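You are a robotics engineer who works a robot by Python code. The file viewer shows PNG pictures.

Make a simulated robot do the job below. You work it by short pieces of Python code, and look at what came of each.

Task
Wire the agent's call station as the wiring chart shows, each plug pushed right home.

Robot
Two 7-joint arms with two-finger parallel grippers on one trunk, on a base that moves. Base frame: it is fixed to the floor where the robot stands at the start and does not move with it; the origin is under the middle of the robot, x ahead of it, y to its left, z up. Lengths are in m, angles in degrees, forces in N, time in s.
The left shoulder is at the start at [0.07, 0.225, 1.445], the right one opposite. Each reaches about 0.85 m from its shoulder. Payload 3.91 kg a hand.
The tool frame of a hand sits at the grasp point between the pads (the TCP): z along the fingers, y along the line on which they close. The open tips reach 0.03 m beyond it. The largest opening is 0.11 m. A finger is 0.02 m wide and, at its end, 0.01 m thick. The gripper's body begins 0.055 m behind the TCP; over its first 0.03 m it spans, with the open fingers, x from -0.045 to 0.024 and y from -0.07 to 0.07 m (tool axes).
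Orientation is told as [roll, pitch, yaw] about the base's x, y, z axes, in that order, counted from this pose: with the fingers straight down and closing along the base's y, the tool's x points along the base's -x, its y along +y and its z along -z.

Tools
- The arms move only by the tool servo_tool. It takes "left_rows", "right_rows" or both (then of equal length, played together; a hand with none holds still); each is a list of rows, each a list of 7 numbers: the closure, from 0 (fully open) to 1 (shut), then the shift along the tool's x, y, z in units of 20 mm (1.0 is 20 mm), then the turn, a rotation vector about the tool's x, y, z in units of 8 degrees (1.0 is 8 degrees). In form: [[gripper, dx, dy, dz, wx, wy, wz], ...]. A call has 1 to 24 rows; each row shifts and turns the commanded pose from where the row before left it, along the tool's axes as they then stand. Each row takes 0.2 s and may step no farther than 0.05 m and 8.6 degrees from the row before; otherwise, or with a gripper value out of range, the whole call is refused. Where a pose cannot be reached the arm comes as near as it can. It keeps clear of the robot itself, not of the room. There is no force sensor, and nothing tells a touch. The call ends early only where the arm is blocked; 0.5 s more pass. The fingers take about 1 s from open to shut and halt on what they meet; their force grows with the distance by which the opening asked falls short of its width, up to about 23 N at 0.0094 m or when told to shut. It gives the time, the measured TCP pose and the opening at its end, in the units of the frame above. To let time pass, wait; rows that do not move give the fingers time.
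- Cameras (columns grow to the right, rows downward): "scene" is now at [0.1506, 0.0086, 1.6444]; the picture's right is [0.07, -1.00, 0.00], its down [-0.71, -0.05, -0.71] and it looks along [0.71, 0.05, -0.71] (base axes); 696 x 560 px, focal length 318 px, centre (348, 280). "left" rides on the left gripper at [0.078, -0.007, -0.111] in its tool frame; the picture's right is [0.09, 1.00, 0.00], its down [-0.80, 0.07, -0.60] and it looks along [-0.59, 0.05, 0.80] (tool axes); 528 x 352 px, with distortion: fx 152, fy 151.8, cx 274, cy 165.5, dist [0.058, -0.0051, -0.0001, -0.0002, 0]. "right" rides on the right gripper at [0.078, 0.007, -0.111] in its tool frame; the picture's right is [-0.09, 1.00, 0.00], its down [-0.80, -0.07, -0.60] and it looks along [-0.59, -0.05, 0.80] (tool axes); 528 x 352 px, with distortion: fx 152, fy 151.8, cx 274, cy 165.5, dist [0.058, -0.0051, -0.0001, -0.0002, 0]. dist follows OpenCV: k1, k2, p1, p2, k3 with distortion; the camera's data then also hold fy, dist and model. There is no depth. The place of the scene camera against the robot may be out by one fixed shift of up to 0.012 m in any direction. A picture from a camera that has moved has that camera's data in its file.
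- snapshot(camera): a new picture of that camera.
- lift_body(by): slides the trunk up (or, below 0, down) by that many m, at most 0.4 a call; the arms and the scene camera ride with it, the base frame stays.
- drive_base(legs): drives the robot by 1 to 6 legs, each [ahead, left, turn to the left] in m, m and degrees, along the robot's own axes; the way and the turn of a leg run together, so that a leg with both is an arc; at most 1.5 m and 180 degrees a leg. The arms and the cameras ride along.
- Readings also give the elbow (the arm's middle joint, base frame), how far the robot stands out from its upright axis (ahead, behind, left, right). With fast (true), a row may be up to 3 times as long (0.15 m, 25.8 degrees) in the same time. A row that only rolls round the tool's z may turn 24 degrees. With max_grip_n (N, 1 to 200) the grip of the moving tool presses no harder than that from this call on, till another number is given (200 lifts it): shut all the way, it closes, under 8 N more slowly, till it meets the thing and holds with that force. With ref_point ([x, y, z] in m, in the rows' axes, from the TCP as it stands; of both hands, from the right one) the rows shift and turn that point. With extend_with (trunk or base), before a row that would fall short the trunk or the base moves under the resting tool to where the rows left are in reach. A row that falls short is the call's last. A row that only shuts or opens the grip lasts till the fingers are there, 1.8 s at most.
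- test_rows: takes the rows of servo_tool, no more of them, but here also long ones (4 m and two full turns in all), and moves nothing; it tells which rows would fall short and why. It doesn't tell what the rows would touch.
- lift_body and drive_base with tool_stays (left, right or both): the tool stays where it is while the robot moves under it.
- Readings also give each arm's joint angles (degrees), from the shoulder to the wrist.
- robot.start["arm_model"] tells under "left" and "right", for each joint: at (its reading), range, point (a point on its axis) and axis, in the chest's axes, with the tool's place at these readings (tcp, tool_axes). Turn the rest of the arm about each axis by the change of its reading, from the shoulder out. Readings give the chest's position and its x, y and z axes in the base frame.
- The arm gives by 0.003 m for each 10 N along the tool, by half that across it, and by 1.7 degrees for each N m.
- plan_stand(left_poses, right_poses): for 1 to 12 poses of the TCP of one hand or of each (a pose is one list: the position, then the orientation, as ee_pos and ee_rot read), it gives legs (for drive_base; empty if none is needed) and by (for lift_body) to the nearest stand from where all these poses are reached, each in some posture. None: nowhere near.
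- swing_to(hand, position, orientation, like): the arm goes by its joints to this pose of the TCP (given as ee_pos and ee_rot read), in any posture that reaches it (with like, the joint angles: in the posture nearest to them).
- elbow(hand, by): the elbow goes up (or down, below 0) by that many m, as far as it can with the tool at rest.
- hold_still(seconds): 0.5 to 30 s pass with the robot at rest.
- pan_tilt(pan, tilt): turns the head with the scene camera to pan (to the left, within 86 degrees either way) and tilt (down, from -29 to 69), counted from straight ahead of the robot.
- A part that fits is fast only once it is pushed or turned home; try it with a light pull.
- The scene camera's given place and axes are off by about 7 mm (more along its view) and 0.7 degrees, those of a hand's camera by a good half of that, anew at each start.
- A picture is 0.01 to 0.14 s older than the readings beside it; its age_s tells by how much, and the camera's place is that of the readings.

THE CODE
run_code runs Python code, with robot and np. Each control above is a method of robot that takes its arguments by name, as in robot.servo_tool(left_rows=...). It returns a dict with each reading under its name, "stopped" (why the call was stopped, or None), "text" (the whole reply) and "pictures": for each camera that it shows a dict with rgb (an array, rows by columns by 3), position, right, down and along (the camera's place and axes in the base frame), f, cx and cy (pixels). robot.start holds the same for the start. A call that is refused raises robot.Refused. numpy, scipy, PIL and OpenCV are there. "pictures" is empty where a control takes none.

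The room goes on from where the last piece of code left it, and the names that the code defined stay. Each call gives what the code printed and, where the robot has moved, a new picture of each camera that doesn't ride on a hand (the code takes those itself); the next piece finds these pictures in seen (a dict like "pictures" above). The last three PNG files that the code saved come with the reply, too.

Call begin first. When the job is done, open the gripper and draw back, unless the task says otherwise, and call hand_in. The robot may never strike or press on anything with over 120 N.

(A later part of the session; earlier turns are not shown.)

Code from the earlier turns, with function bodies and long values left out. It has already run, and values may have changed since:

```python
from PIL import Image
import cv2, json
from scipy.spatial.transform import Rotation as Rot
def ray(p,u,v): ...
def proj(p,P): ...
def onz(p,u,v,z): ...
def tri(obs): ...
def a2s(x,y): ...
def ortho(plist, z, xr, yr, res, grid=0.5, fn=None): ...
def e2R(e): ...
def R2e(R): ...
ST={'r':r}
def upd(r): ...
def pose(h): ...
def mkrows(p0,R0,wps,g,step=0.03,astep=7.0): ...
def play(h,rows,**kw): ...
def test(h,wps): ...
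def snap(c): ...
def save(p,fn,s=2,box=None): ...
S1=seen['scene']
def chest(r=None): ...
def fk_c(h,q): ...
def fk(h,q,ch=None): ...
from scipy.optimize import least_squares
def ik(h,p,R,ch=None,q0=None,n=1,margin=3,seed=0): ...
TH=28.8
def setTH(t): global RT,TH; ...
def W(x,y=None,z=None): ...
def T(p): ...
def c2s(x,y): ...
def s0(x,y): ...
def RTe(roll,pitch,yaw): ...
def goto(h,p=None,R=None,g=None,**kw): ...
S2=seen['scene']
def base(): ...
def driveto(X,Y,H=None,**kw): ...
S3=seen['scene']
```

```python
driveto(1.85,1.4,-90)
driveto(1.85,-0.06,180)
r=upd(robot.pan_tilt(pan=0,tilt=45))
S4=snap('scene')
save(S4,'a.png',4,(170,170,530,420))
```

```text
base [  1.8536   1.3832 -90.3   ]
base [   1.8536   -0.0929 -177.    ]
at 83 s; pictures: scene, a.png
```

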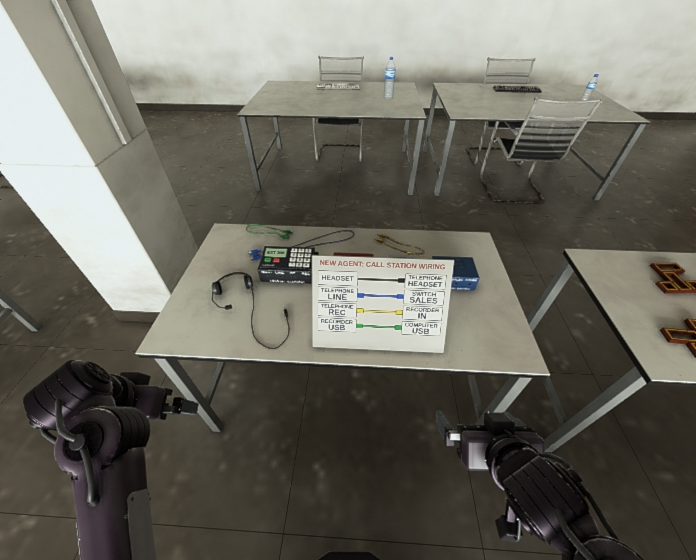

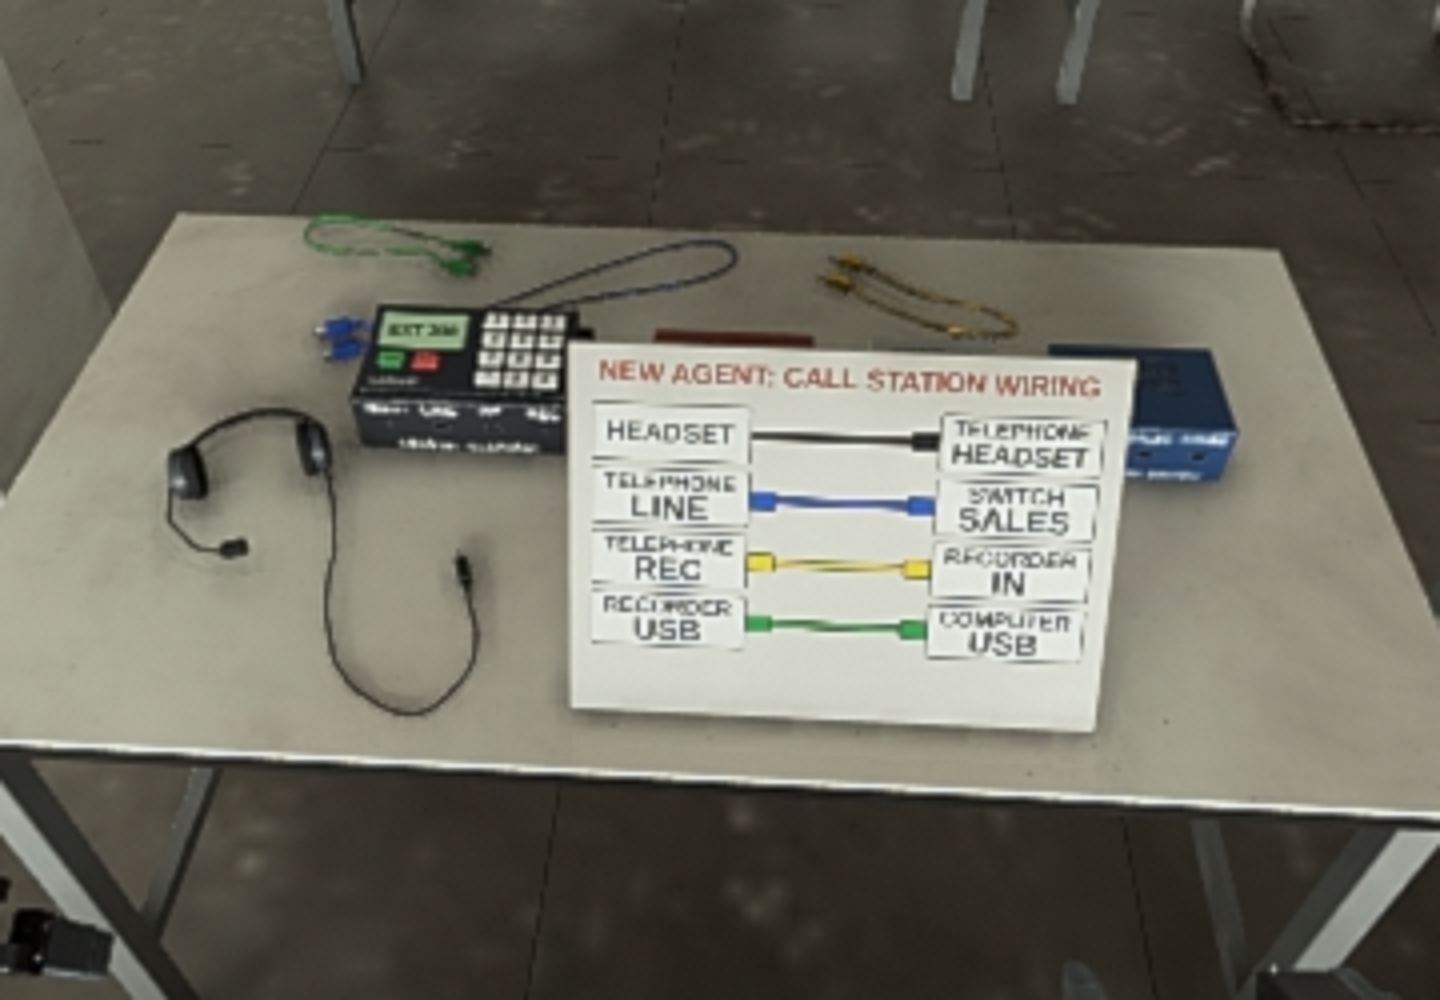

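```python
def RF(x,y,z):
    c,A=chest();bx,by,h=ST['r']['robot x, y, heading'];Rz=Rot.from_euler('z',h,degrees=True).as_matrix()
    return np.array([bx,by,0])+Rz@np.array([x,y,z])
def RFe(roll,pitch,yaw):
    return Rot.from_euler('z',ST['r']['robot x, y, heading'][2],degrees=True).as_matrix()@e2R([roll,pitch,yaw])
def mkchest(X,Y,H,lift):
    A=Rot.from_euler('z',H+TH,degrees=True).as_matrix()
    return W(X,Y,1.445+lift)+A@[0.005,0.004,0],A
def showik(h,p,R,ch=None,n=8,k=3):
    o=ik(h,p,R,ch,n=n)
    for e,m,q in o[:k]:
        print(h,'err %.4f lim %.2f'%(e,m),np.round(q),'elbow',T(fk(h,q,ch)[2][3]))
    return o
showik('right',RF(0.12,-0.42,0.85),RFe(0,-20,0));
showik('right',RF(0.25,-0.55,1.1),RFe(0,-45,-45));
showik('left',RF(0.45,0.25,1.05),RFe(0,-30,0));
for lift in (0,-0.15,-0.3):
    print(lift)
    ch=mkchest(1.48,-0.2,180,lift)
    showik('left',W(0.89,-0.5,0.815),RTe(0,0,180),ch,k=1)
    showik('left',W(1.01,-0.38,0.79),RTe(0,0,180),ch,k=1)
    showik('left',W(0.9,-0.42,0.83),RTe(0,-30,180),ch,k=1)
```

```text
right err 0.0000 lim 0.57 [-12.  79. -83.  99.  26. -17.  80.] elbow [1.7757 0.4224 1.3687]
right err 0.0000 lim 0.63 [-20.  79. -74.  99.  25. -17.  79.] elbow [1.7833 0.4225 1.3691]
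right err 0.0000 lim 0.89 [-39. -11.  53.  96. -50. -34.  -7.] elbow [1.9585 0.1008 1.2072]
right err 0.0000 lim 0.82 [  8. 119. -84. 129.  24. -41. 123.] elbow [1.7782 0.4051 1.5703]
right err 0.0000 lim 0.84 [147.  52. 120. 128.  35. -45. 139.] elbow [1.6629 0.3732 1.5829]
right err 0.0000 lim 0.84 [-31.  -7.  62. 128. -42. -48.  42.] elbow [1.9253 0.1219 1.1836]
left err 0.0000 lim 0.65 [-13.  12.   8. 117. -44. -69.  45.] elbow [ 1.8505 -0.3816  1.1565]
left err 0.0000 lim 0.65 [-10.  26.   1. 116. -53. -64.  66.] elbow [ 1.8355 -0.448   1.1773]
left err 0.0000 lim 0.66 [-10.  28.   0. 116. -53. -63.  68.] elbow [ 1.8335 -0.4553  1.1808]
0
left err 0.0301 lim 0.97 [ 45.   6.   2.   7.  -5. -54.  -2.] elbow [ 1.1848 -0.4615  1.2489]
left err 0.0000 lim 0.60 [ 39.  16. -71.  38. -49. -27.  93.] elbow [ 1.219  -0.4932  1.2227]
left err 0.0000 lim 0.49 [ 35.  26. -70.  50. -15. -27.  79.] elbow [ 1.2435 -0.5414  1.2226]
-0.15
left err 0.0000 lim 0.74 [ 33.  10.   7.  50. -41. -83.  30.] elbow [ 1.2307 -0.4803  1.0599]
left err 0.0000 lim 0.80 [  6.  -1. -12.  84.  31. -90. -19.] elbow [ 1.3597 -0.4164  0.9994]
left err 0.0000 lim 0.56 [ 40.  42. -63.  83. -38. -41.  95.] elbow [ 1.2516 -0.6165  1.1239]
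-0.3
left err 0.0000 lim 0.91 [  93.   36. -111.   63.  -74.   11.  118.] elbow [ 1.1546 -0.5863  1.1517]
left err 0.0000 lim 0.90 [  90.   40. -107.   98.  -73.   -2.  148.] elbow [ 1.1663 -0.6036  1.1392]
left err 0.0000 lim 0.76 [ 75.  51. -85.  99. -61. -31. 128.] elbow [ 1.2113 -0.647   1.0938]
at 83 s; pictures: none, as the robot has not moved
```

```python
def swingq(h,q):
    p,R,_=fk(h,q)
    r=upd(robot.swing_to(hand=h,position=list(map(float,p)),orientation=list(map(float,R2e(R))),like=list(map(float,q))))
    print(h,r[h+'_joint angles'],T(pose(h)[0]))
    return r
def swing(h,p,R,q=None):
    if q is None: q=ik(h,p,R,n=8)[0][2]
    r=upd(robot.swing_to(hand=h,position=list(map(float,p)),orientation=list(map(float,R2e(R))),like=list(map(float,q))))
    print(h,r[h+'_joint angles'],T(pose(h)[0]))
    return r
for q in ([-25,15,0,60,0,-30,0],):
    p,R,pts=fk_c('right',q)[:3];print(p,pts)
swingq('right',[-25,15,0,60,0,-30,0])
swing('left',RF(0.45,0.25,1.1),RFe(0,-35,0))
print(ST['r']['stands out'])
```

```text
[ 0.1754 -0.3973 -0.7553] [[ 0.0656 -0.1571  0.0002]
 [ 0.0656 -0.2271  0.0001]
 [ 0.0291 -0.2503 -0.0789]
 [-0.0379 -0.3043 -0.2714]
 [ 0.1122 -0.3454 -0.511 ]
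 [ 0.1559 -0.3549 -0.5712]
 [ 0.1616 -0.3672 -0.6245]]
right [-25.1, 15.8, -0.9, 59.9, -0.1, -29.6, 1.4] [1.6599 0.2951 0.6899]
left [-12.1, 11.3, 11.7, 124.7, -55.6, -70.4, 54.2] [ 1.4176 -0.3679  1.101 ]
[0.48, 0.265, 0.367, 0.47]
at 89 s; pictures: scene
```

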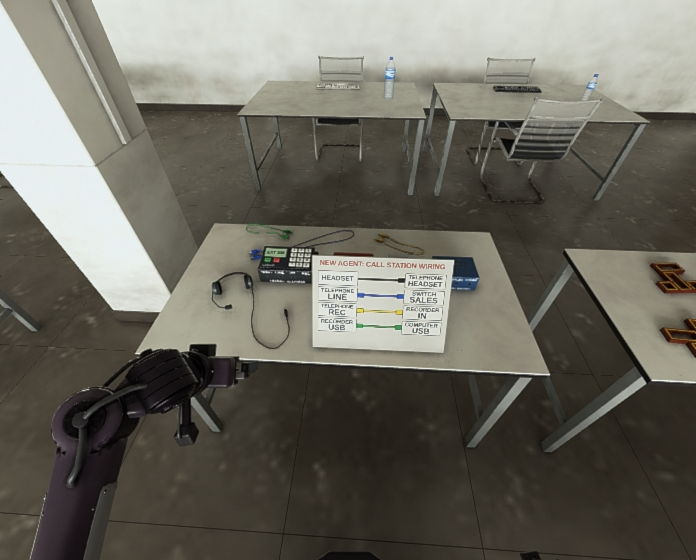

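```python
driveto(1.85,0.55,180)
driveto(1.52,0.55,180)
r=upd(robot.lift_body(by=-0.15))
r=upd(robot.pan_tilt(pan=25,tilt=45))
S5=snap('scene')
save(S5,'a.png',4,(200,170,560,420))
print(T(pose('left')[0]),T(pose('right')[0]))
```

```text
base [   1.8519    0.5572 -179.6   ]
base [   1.5087    0.5481 -179.9   ]
[1.0558 0.2962 0.951 ] [1.3303 0.9469 0.5402]
at 100 s; pictures: scene, a.png
```

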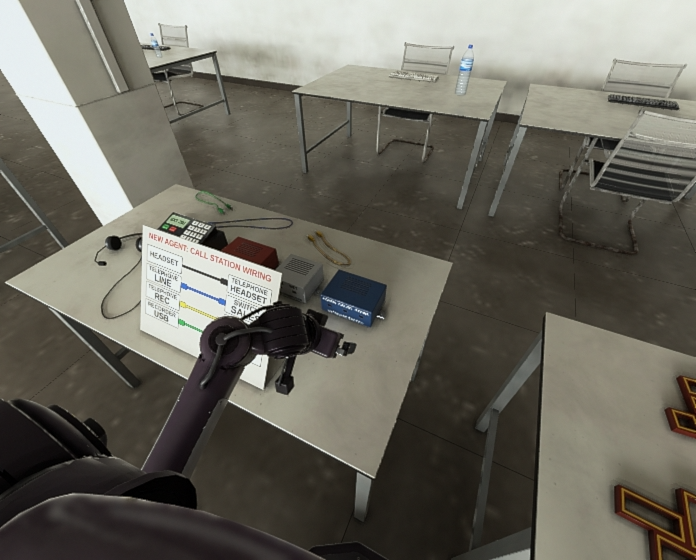

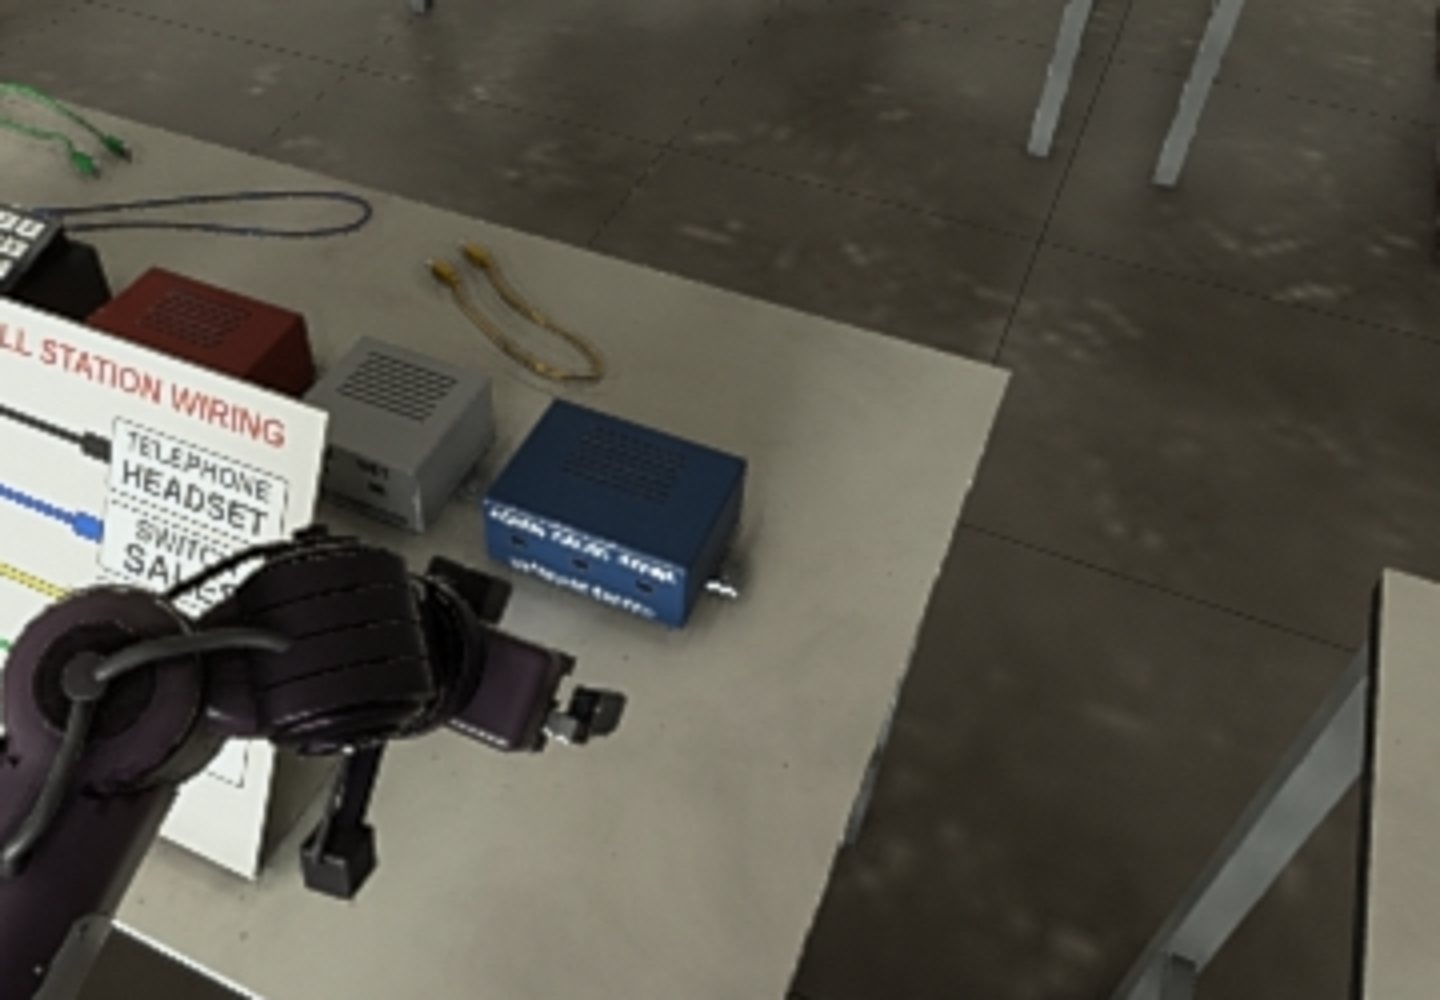

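```python
PIC={}
def shot(h,name):
    r=robot.snapshot(camera=h);p=dict(r['pictures'][h])
    rr=r if (h+'_ee_pos') in r else ST['r']
    if h!='scene':
        p['tp']=np.array(rr[h+'_ee_pos']);p['tR']=e2R(rr[h+'_ee_rot']);p['w']=rr[h+'_gripper_width']
    p['hand']=h;PIC[name]=p;return p
p=shot('left','l1')
goto('left',W(0.92,0.28,0.90),RTe(0,-25,180))
p=shot('left','l2');save(p,'a.png',3)
print(ST['r']['left_joint angles'])
print(robot.snapshot(camera='left').keys())
```

```text
left at [0.6702 0.6894 0.8997] [   0.2  -24.9 -151.2] err mm [-1.1  0.8 -0.3] deg 0.22 w 0.11
[16.9, 12.7, 3.8, 86.7, -50.8, -73.2, 47.4]
dict_keys(['stopped', 'text', 'taken', 'pictures'])
at 101 s; pictures: scene, a.png
```

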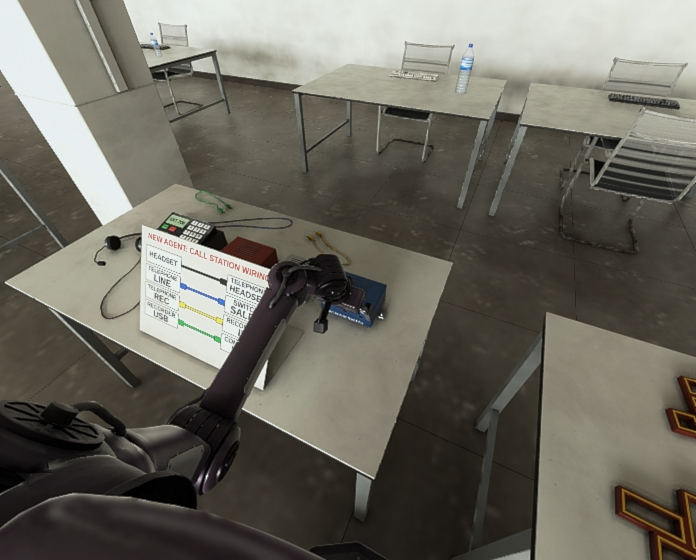

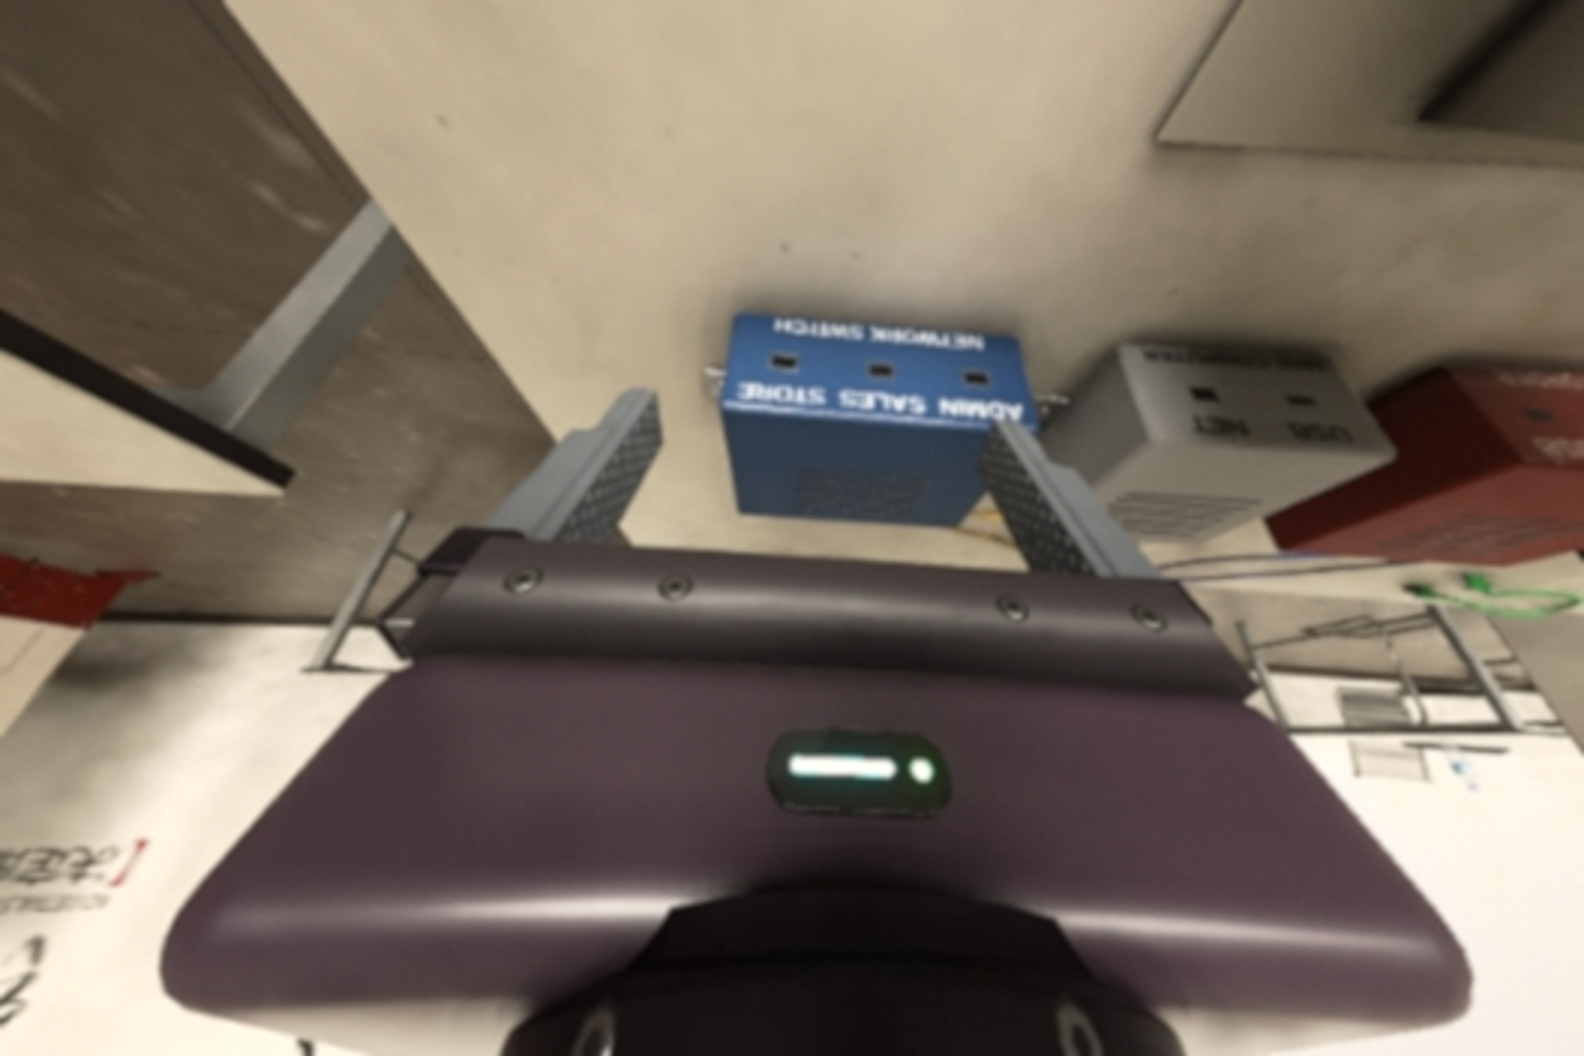

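```python
def view(p,fn=None,s=3,box=(134,40,414,220)):
    im=Image.fromarray(p['rgb']).crop(box);im=im.resize((int(im.width*s),int(im.height*s)),Image.BICUBIC).rotate(180)
    if fn: im.save(fn)
    return im
def sheet(ims,fn,cols=3):
    w,h=ims[0].size;rows=(len(ims)+cols-1)//cols
    S=Image.new('RGB',(w*cols,h*rows))
    for i,m in enumerate(ims):S.paste(m,((i%cols)*w,(i//cols)*h))
    S.save(fn)
CV=[((0.90,0.25,0.86),(0,-25,180)),((0.90,0.25,0.825),(0,-35,180)),((0.905,0.25,0.82),(0,-15,180)),((0.905,0.25,0.825),(0,0,180)),
    ((0.92,0.29,0.83),(0,-20,205)),((0.90,0.30,0.87),(15,-20,190)),((0.915,0.27,0.84),(0,-20,165)),((0.96,0.28,0.84),(0,-35,180)),((0.90,0.27,0.88),(-12,-10,180))]
names=[]
for i,(pp,e) in enumerate(CV):
    goto('left',W(pp),RTe(*e),quiet=True);upd(robot.hold_still(seconds=0.5))
    shot('left',f'lc{i}');names.append(f'lc{i}')
    print(T(pose('left')[0]),ST['r']['left_joint angles'])
sheet([view(PIC[n],s=2) for n in names],'a.png')
```

```text
[0.9009 0.2502 0.8595] [19.4, 18.1, -0.4, 76.1, -43.7, -63.1, 42.8]
[0.8999 0.2497 0.8257] [12.9, 23.3, -9.4, 77.5, -26.2, -47.3, 37.6]
[0.9043 0.2484 0.8205] [25.9, 16.0, -1.1, 62.3, -45.4, -66.9, 41.1]
[0.9039 0.2494 0.8247] [38.9, 11.8, 3.4, 43.9, -49.0, -80.6, 38.6]
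[0.9193 0.2912 0.8308] [19.1, 16.0, -12.6, 76.0, -27.6, -73.1, 62.5]
[0.9009 0.298  0.8693] [27.7, 18.2, -23.6, 74.5, -28.3, -82.6, 58.1]
[0.9154 0.2723 0.8412] [23.1, 19.5, -3.3, 69.8, -57.1, -59.7, 41.1]
[0.9603 0.2794 0.8379] [1.5, 26.4, -10.4, 93.7, -25.6, -51.6, 44.3]
[0.8997 0.2712 0.8794] [36.8, 10.4, 15.8, 54.1, -74.1, -76.4, 54.1]
at 117 s; pictures: scene, a.png
```

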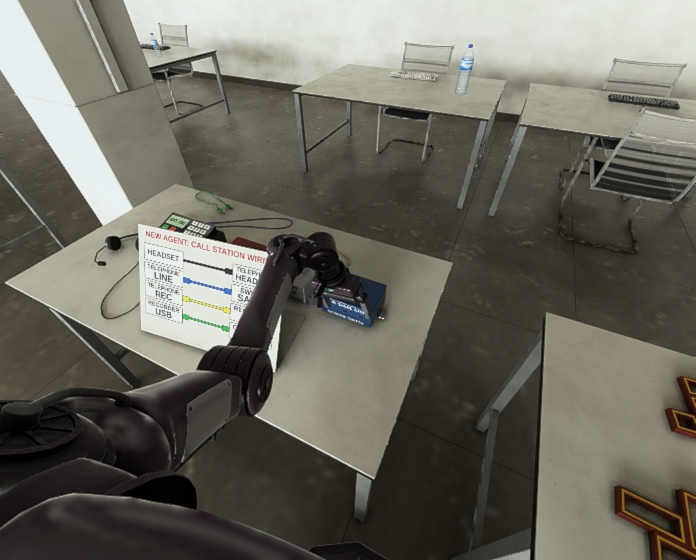

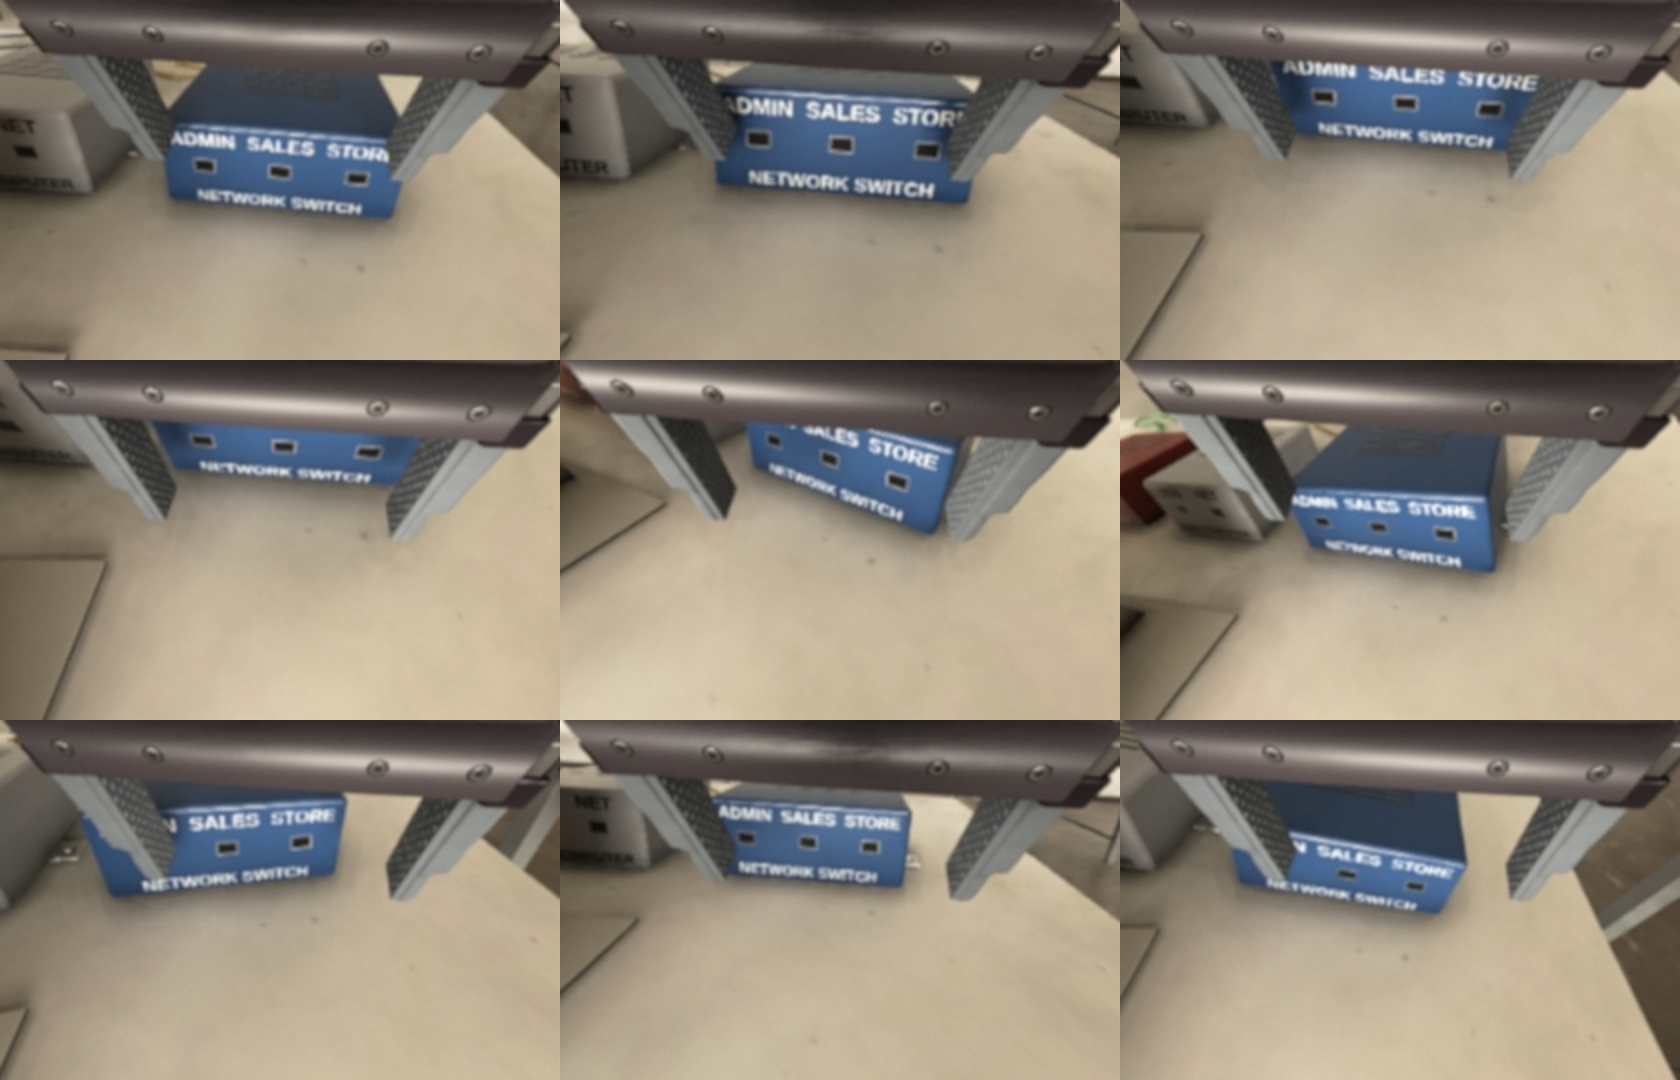

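```python
S6=seen['scene']
ims=[Image.fromarray(s['rgb']).crop((110,200,400,410)).resize((870,630),Image.BICUBIC) for s in (S5,S6)]
sheet(ims,'a.png',2)
print(S5['position'],S6['position'],S5['along'],S6['along'])
def orthoT(p,z,xr,yr,res):
    xs=np.arange(xr[0],xr[1],res);ys=np.arange(yr[0],yr[1],res)
    X,Y=np.meshgrid(xs,ys,indexing='ij');P=np.stack([X,Y,np.full_like(X,z)],-1)@RT.T
    uv=proj(p,P).astype(np.float32);bad=((P-p['position'])@p['along'])/np.linalg.norm(P-p['position'],axis=-1)<0.35
    uv[bad]=-10
    return cv2.remap(p['rgb'],uv[...,0],uv[...,1],cv2.INTER_CUBIC)
sheet([Image.fromarray(orthoT(PIC[n],0.762,(0.8,1.2),(-0.1,0.4),0.00125)) for n in ['l1','l2']+names],'b.png',4)
```

```text
[0.9561 1.1057 1.4943] [0.9544 1.1045 1.4948] [-0.4154 -0.5711 -0.708 ] [-0.4146 -0.5705 -0.7089]
at 117 s; pictures: a.png, b.png
```

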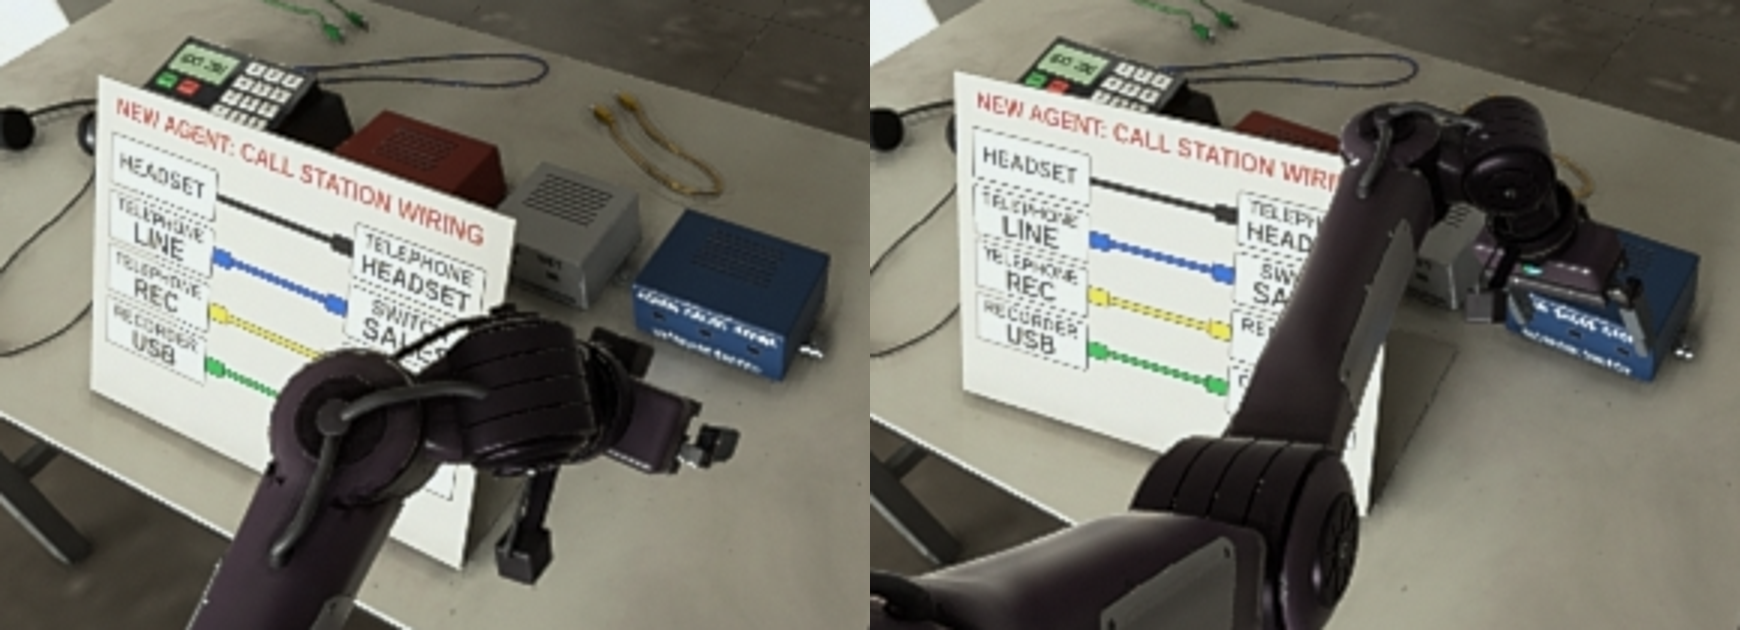

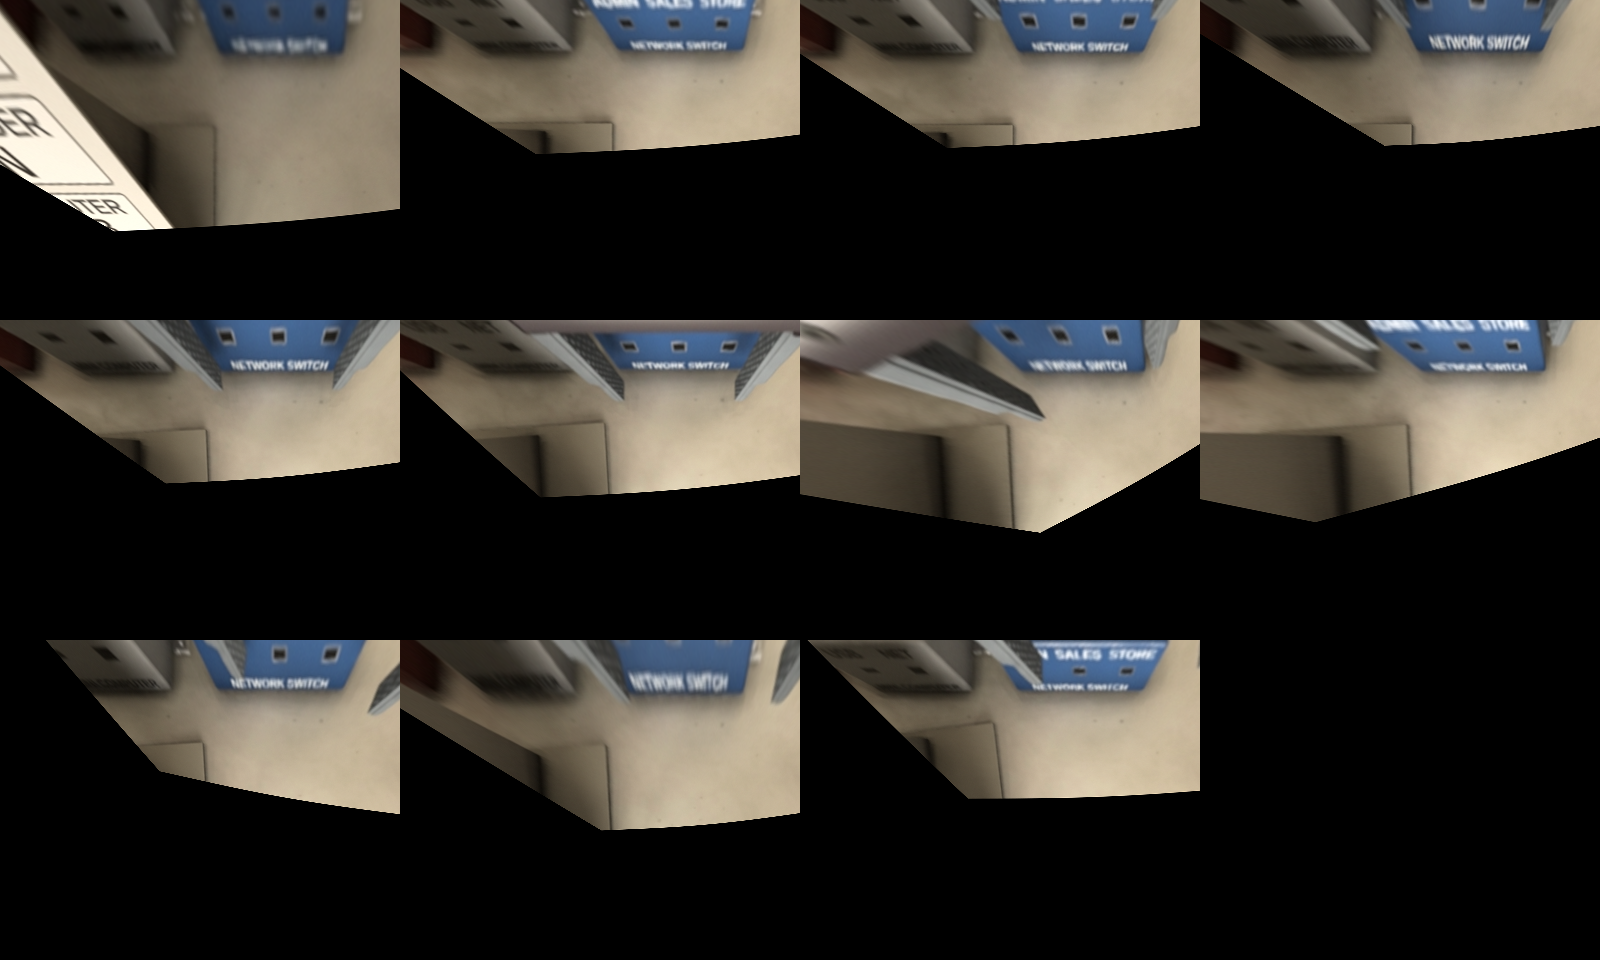

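```python
for q in ([12.9, 23.3, -9.4, 77.5, -26.2, -47.3, 37.6],[25.9, 16.0, -1.1, 62.3, -45.4, -66.9, 41.1],[38.9, 11.8, 3.4, 43.9, -49.0, -80.6, 38.6],[36.8, 10.4, 15.8, 54.1, -74.1, -76.4, 54.1]):
    print((fk('left',q)[2]@RT)[3:].round(3).tolist())
goto('left',W(0.91,0.33,0.90),RTe(0,-20,180))
r=upd(robot.lift_body(by=0.15))
goto('left',W(1.05,0.42,1.1),RTe(0,-35,180))
S7=snap('scene')
ims=[Image.fromarray(s['rgb']).crop((110,200,400,440)).resize((870,720),Image.BICUBIC) for s in (S5,S7)]
sheet(ims,'a.png',2)
```

```text
[[1.361, 0.21, 1.031], [1.077, 0.218, 1.001], [1.012, 0.252, 0.985], [0.98, 0.251, 0.94]]
[[1.298, 0.243, 1.045], [1.016, 0.205, 1.021], [0.958, 0.25, 1.006], [0.943, 0.25, 0.953]]
[[1.242, 0.263, 1.08], [0.966, 0.206, 1.03], [0.908, 0.252, 1.018], [0.908, 0.252, 0.963]]
[[1.25, 0.266, 1.072], [0.98, 0.173, 1.063], [0.937, 0.235, 1.065], [0.928, 0.246, 1.012]]
left at [0.6402 0.7263 0.902 ] [  -0.1  -19.8 -151. ] err mm [ 1.7 -1.3  2. ] deg 0.28 w 0.11
left at [0.7179 0.8761 1.102 ] [  -0.1  -35.3 -151.1] err mm [0.1 2.2 2. ] deg 0.31 w 0.11
at 122 s; pictures: scene, a.png
```

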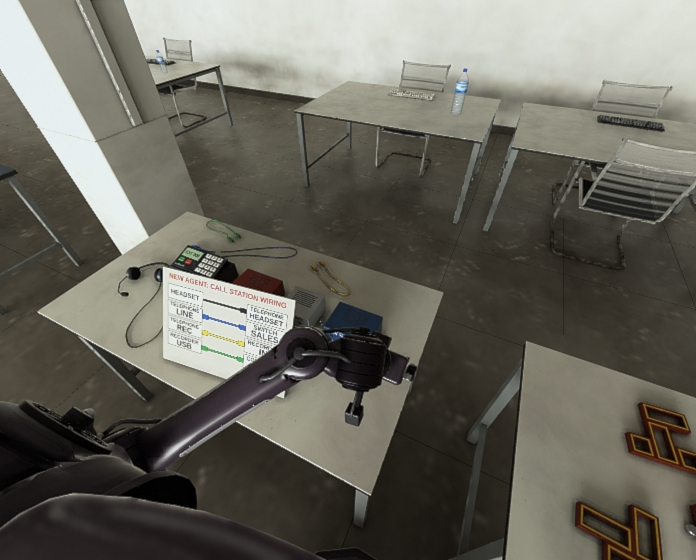

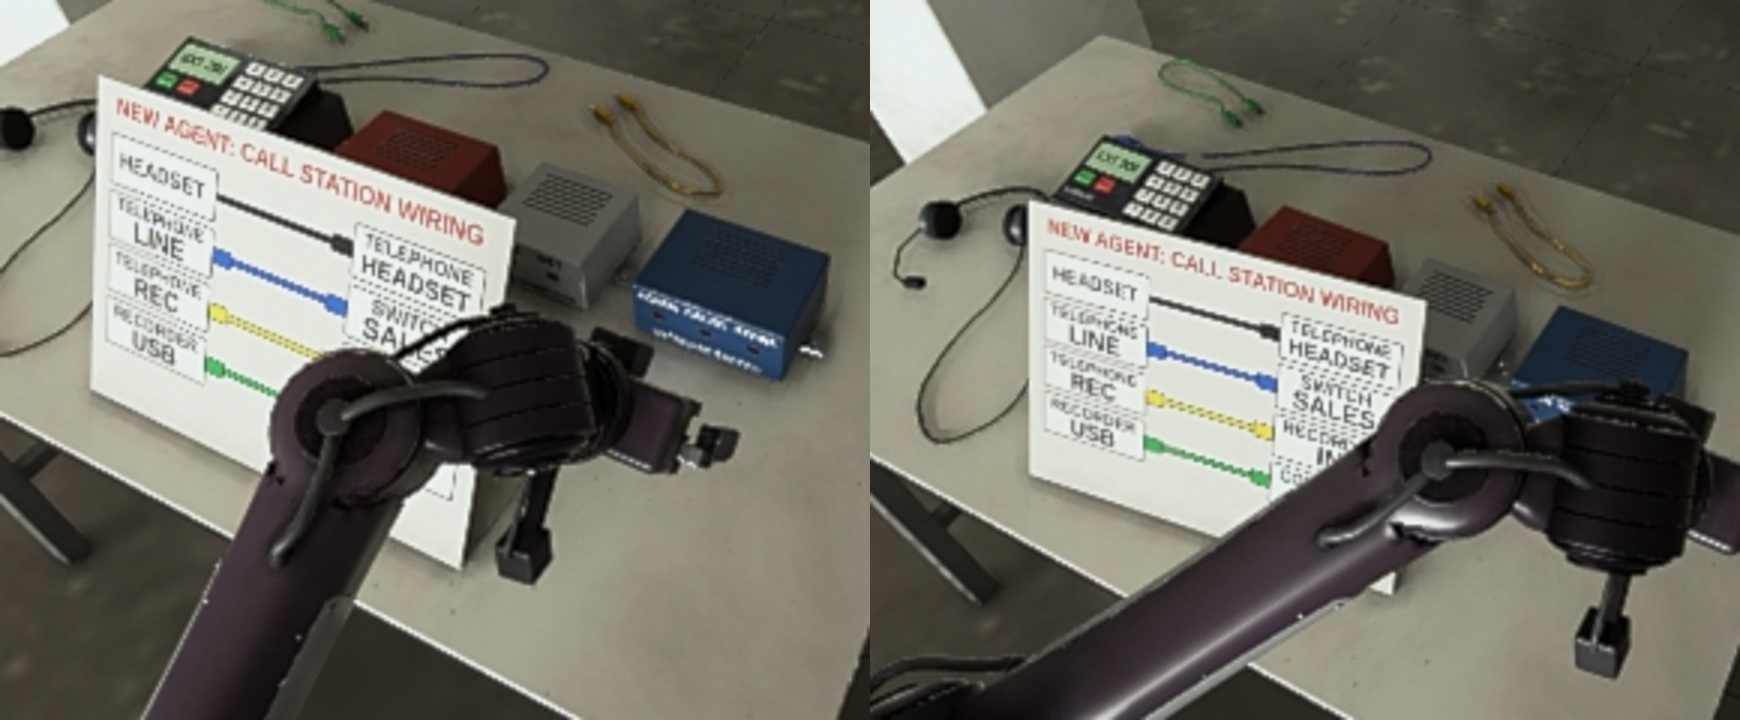

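```python
def camR(p):
    M=np.stack([p['right'],p['down'],p['along']],1);U,_,Vt=np.linalg.svd(M);return U@Vt
for n in ['l1','l2']+names:
    p=PIC[n];print(n,p['tR'].T@(p['position']-p['tp']),Rot.from_matrix(p['tR'].T@camR(p)).as_rotvec(degrees=True))
HE={'left':np.zeros(6),'right':np.zeros(6),'scene':np.zeros(6)}
def cc(p,he=None):
    he=HE[p.get('hand','scene')] if he is None else he
    R=camR(p);q=dict(p);q['position']=np.array(p['position'])+R@he[:3];R=R@Rot.from_rotvec(he[3:]).as_matrix()
    q['right'],q['down'],q['along']=R.T;return q
def rect(p,O,U,V,nu,nv,res,he=None,gray=False):
    # O centre (table frame), U right, V down
    a=(np.arange(nu)-(nu-1)/2)*res;b=(np.arange(nv)-(nv-1)/2)*res
    P=np.array(O)+a[None,:,None]*np.array(U)+b[:,None,None]*np.array(V)
    uv=proj(cc(p,he),P@RT.T).astype(np.float32)
    im=p['rgb'] if not gray else p['rgb'].astype(np.float32).mean(2)
    return cv2.remap(im,uv[...,0],uv[...,1],cv2.INTER_CUBIC)
def un(x,y,s=2,box=(134,40,414,220)):
    return box[2]-(x+.5)/s-.5,box[3]-(y+.5)/s-.5
obs=[(PIC[f'lc{i}'],*un(x-560*(i%3),y-360*(i//3))) for i,(x,y) in enumerate([(280,172),(841,144),(1406,103),(284,446),(829,458),(1378,527),(227,848),(808,842),(1347,873)])]
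P,e=tri(obs);print(T(P),e)
SAL=T(P)
sheet([Image.fromarray(rect(PIC[n],SAL,[0,1,0],[0,0,-1],540,260,0.0003333)) for n in names],'a.png')
```

```text
l1 [ 0.0782 -0.0069 -0.1102] [-29.4254 -26.8072  81.8509]
l2 [ 0.0776 -0.006  -0.1111] [-29.4923 -27.0067  81.878 ]
lc0 [ 0.0788 -0.0062 -0.1121] [-29.291  -26.9289  81.8675]
lc1 [ 0.0774 -0.0058 -0.1127] [-29.4239 -26.9223  81.7773]
lc2 [ 0.0782 -0.0065 -0.1113] [-29.3123 -26.949   81.5853]
lc3 [ 0.0772 -0.0085 -0.111 ] [-29.5407 -27.0196  81.7686]
lc4 [ 0.0794 -0.0061 -0.11  ] [-29.4906 -26.871   81.7644]
lc5 [ 0.0791 -0.0087 -0.1118] [-29.4172 -26.8692  81.8782]
lc6 [ 0.0779 -0.0064 -0.1115] [-29.3459 -27.0884  81.8983]
lc7 [ 0.0779 -0.0073 -0.1105] [-29.4606 -26.9368  81.8904]
lc8 [ 0.0779 -0.0064 -0.112 ] [-29.381  -27.035   81.8399]
[0.86   0.2498 0.7926] [array([0.3, 1.2]), array([-0.7, -0.9]), array([-0.2, -0. ]), array([ 0.4, -0.7]), array([-0.1,  0.1]), array([0.3, 0.9]), array([-0.6, -0.9]), array([0.4, 0. ]), array([-0.1, -0. ])]
at 122 s; pictures: a.png
```

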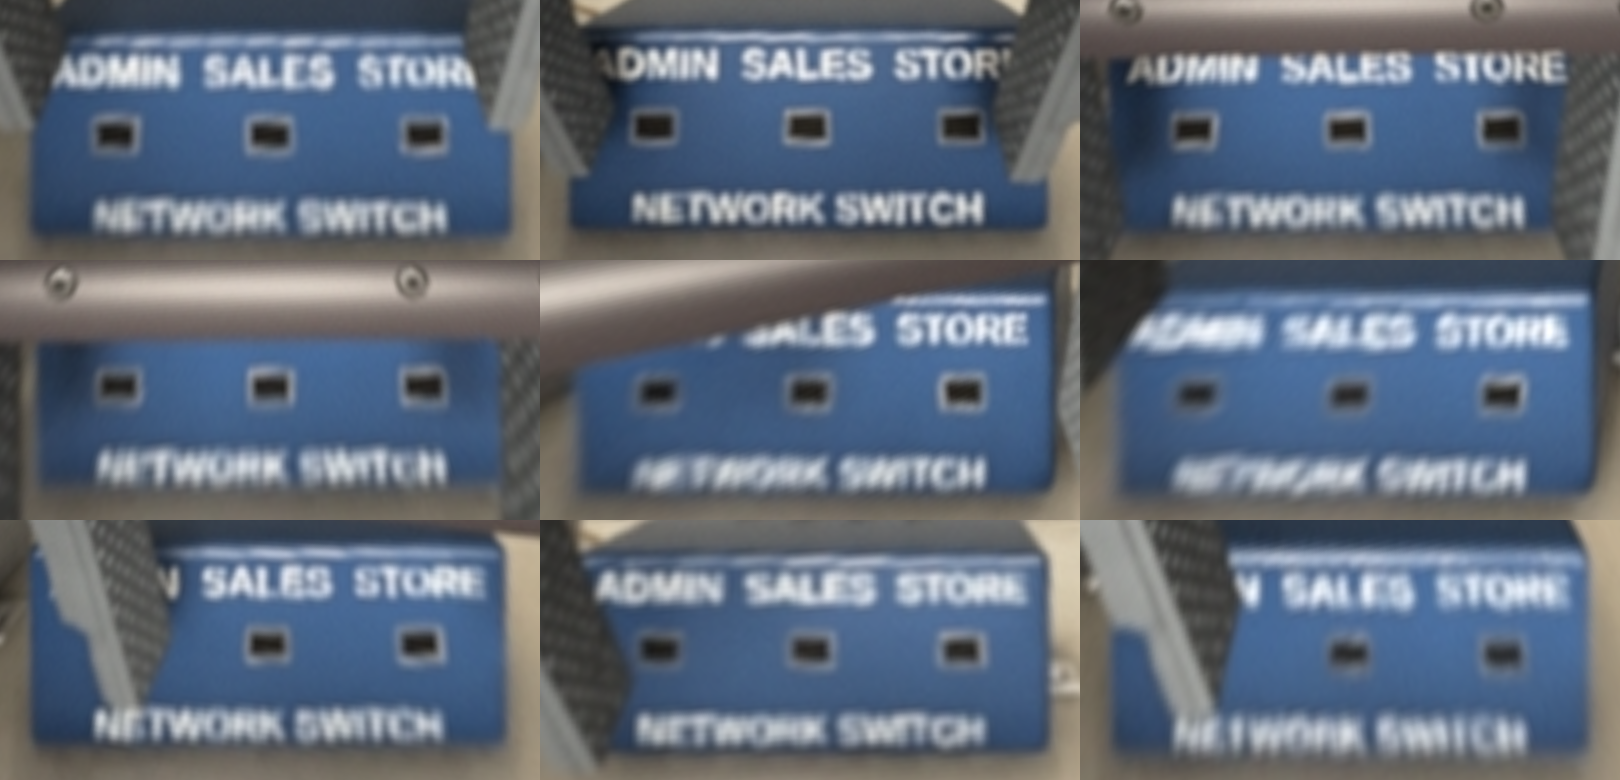

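```python
def submatch(img,tpl):
    m=cv2.matchTemplate(img,tpl,cv2.TM_CCOEFF_NORMED);_,s,_,(x,y)=cv2.minMaxLoc(m)
    if x==0 or y==0 or x==m.shape[1]-1 or y==m.shape[0]-1: return 0,0,0
    dx=(m[y,x-1]-m[y,x+1])/(2*(m[y,x-1]-2*m[y,x]+m[y,x+1]));dy=(m[y-1,x]-m[y+1,x])/(2*(m[y-1,x]-2*m[y,x]+m[y+1,x]))
    return x+dx-(m.shape[1]-1)/2,y+dy-(m.shape[0]-1)/2,s
def track(feats,ref,nms,U=(0,1,0),V=(0,0,-1),res=0.0003,srch=14,thr=0.85):
    O=[]
    for k,(C,su,sv) in enumerate(feats):
        nu,nv=int(su/res),int(sv/res)
        rf=ref[k] if isinstance(ref,list) else ref
        tpl=cv2.GaussianBlur(rect(PIC[rf],C,U,V,nu,nv,res,gray=True),(0,0),2)
        for n in nms:
            im=cv2.GaussianBlur(rect(PIC[n],C,U,V,nu+2*srch,nv+2*srch,res,gray=True),(0,0),2)
            dx,dy,s=submatch(im,tpl)
            if s>thr:
                P=np.array(C)+dx*res*np.array(U)+dy*res*np.array(V)
                O.append((k,n,proj(cc(PIC[n]),W(P)),s))
    return O
def ba(O,P0,hands,prior=(0.003,0.006),sig=0.2,show=True):
    nh=len(hands)
    def f(x):
        he={h:x[6*i:6*i+6] for i,h in enumerate(hands)};P=x[6*nh:].reshape(-1,3);cs={};r=[]
        for k,n,uv,s in O:
            if n not in cs: cs[n]=cc(PIC[n],he.get(PIC[n]['hand']))
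            r+=list((proj(cs[n],W(P[k]))-uv)/sig)
        for h in hands: r+=list(he[h][:3]/prior[0])+list(he[h][3:]/prior[1])
        r+=list(((P-P0)/0.05).ravel())
        return np.array(r)
    x0=np.r_[np.concatenate([HE[h] for h in hands]) if hands else [],np.array(P0).ravel()]
    s=least_squares(f,x0,loss='soft_l1',x_scale=0.001)
    r=s.fun[:2*len(O)].reshape(-1,2)*sig
    cov=np.linalg.inv(s.jac.T@s.jac)
    if show:
        print('rms',r.std(0),'n',len(O))
        for n in dict.fromkeys(o[1] for o in O):
            m=[i for i,o in enumerate(O) if o[1]==n];print(n,len(m),r[m].mean(0).round(2),r[m].std(0).round(2))
        print('sd',np.sqrt(np.diag(cov))[:6*nh+3]*1000)
    return {h:s.x[6*i:6*i+6] for i,h in enumerate(hands)},s.x[6*nh:].reshape(-1,3)
F1=[(SAL+[0,dy,dz],su,sv) for dy,dz,su,sv in [(0,0,.024,.018),(-.051,0,.022,.018),(.051,0,.022,.018),(0,.021,.046,.014),(-.025,-.026,.05,.012),(.034,-.026,.05,.012),(-.04,.021,.03,.014),(.04,.021,.03,.014)]]
O1=track(F1,'lc1',names+['l2'])
he,P1=ba(O1,np.array([f[0] for f in F1]),['left']);print(he,P1)
```

```text
rms [0.3475 0.5084] n 64
lc0 7 [0.28 0.46] [0.15 0.18]
lc1 8 [-0.04 -1.1 ] [0.03 0.21]
lc2 8 [-0.53  0.2 ] [0.11 0.06]
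lc3 5 [ 0.24 -0.07] [0.08 0.06]
lc4 6 [ 0.04 -0.  ] [0.04 0.05]
lc5 7 [0.74 0.47] [0.14 0.13]
lc6 5 [-0.07 -0.36] [0.09 0.19]
lc7 7 [-0.03 -0.02] [0.1  0.03]
lc8 4 [-0.04  0.31] [0.1  0.16]
l2 7 [-0.19 -0.49] [0.06 0.16]
sd [0.7647 0.81   0.7299 3.4103 2.6143 2.3317 0.5163 0.5491 0.749 ]
{'left': array([-0.008 , -0.0012,  0.0033, -0.0066,  0.0202, -0.0132])} [[0.8597 0.2544 0.7921]
 [0.8589 0.2037 0.7907]
 [0.8589 0.3044 0.7923]
 [0.8596 0.2543 0.8122]
 [0.8594 0.2299 0.766 ]
 [0.859  0.2878 0.7671]
 [0.8607 0.2149 0.8119]
 [0.8586 0.2936 0.8123]]
at 122 s; pictures: none, as the robot has not moved
```

```python
MOUNT={}
def setmount(h):
    ps=[p for p in PIC.values() if p['hand']==h]
    MOUNT[h]=(np.mean([p['tR'].T@(p['position']-p['tp']) for p in ps],0),Rot.from_matrix([p['tR'].T@camR(p) for p in ps]).mean().as_matrix())
setmount('left')
BL=[0.5,0.5]
def nomcam(p):
    R=camR(p);t=np.array(p['position'])
    if p.get('hand','scene')!='scene':
        mt,mR=MOUNT[p['hand']];t2=p['tp']+p['tR']@mt;R2=p['tR']@mR
        t=t+(t2-t)*BL[0];R=R@Rot.from_rotvec(Rot.from_matrix(R.T@R2).as_rotvec()*BL[1]).as_matrix()
    return t,R
def cc(p,he=None,dv=None):
    he=HE[p.get('hand','scene')] if he is None else he
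    dv=p.get('dv') if dv is None else dv
    if dv is not None: he=he+dv
    t,R=nomcam(p);q={k:p[k] for k in ('f','cx','cy','fy','dist','rgb') if k in p}
    q['position']=t+R@he[:3];R=R@Rot.from_rotvec(he[3:]).as_matrix()
    q['right'],q['down'],q['along']=R.T;return q
for b in ([0,0],[.5,0],[.5,.5],[1,0],[1,1],[0,1]):
    BL[:]=b
    he,P1=ba(O1,np.array([f[0] for f in F1]),['left'],sig=0.6,show=False)
    r=np.array([proj(cc(PIC[n],he['left']),W(P1[k]))-uv for k,n,uv,s in O1])
    print(b,r.std(0),he['left'])
```

```text
[0, 0] [0.3425 0.5176] [-0.0056 -0.0007  0.0019 -0.0058  0.0111 -0.0059]
[0.5, 0] [0.2178 0.3727] [-0.0025  0.0016  0.0023 -0.0022  0.0071 -0.0008]
[0.5, 0.5] [0.2094 0.3304] [-0.002   0.0021  0.0024 -0.0032  0.0064 -0.0009]
[1, 0] [0.3828 0.3941] [-0.0003  0.0045  0.003   0.0035  0.0032  0.0021]
[1, 1] [0.3317 0.3596] [0.0006 0.0057 0.0031 0.0013 0.0023 0.0025]
[0, 1] [0.4036 0.441 ] [-0.0046  0.0003  0.002  -0.0091  0.0094 -0.0064]
at 122 s; pictures: none, as the robot has not moved
```

```python
BL[:]=[.5,.5]
driveto(1.85,0.55,180)
goto('left',RF(0.42,0.33,1.1),RFe(0,-35,0))
driveto(1.85,-0.09,183)
r=upd(robot.pan_tilt(pan=0,tilt=45))
S8=shot('scene','S8')
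def oT(p,z=0.76,xr=(0.45,1.25),yr=(-0.85,0.5),res=0.0015):
    return orthoT(p,z,xr,yr,res)
sheet([Image.fromarray(oT(s,xr=(0.55,1.25),yr=(-0.65,0.5),res=0.00125)) for s in (S4,S8)],'a.png',1)
```

```text
base [   1.8433    0.549  -179.7   ]
left at [1.1432 0.8764 1.1008] [  -0.2  -35.1 -150.7] err mm [-1.1 -0.1  0.8] deg 0.21 w 0.11
base [   1.8519   -0.0929 -177.2   ]
at 133 s; pictures: scene, a.png
```

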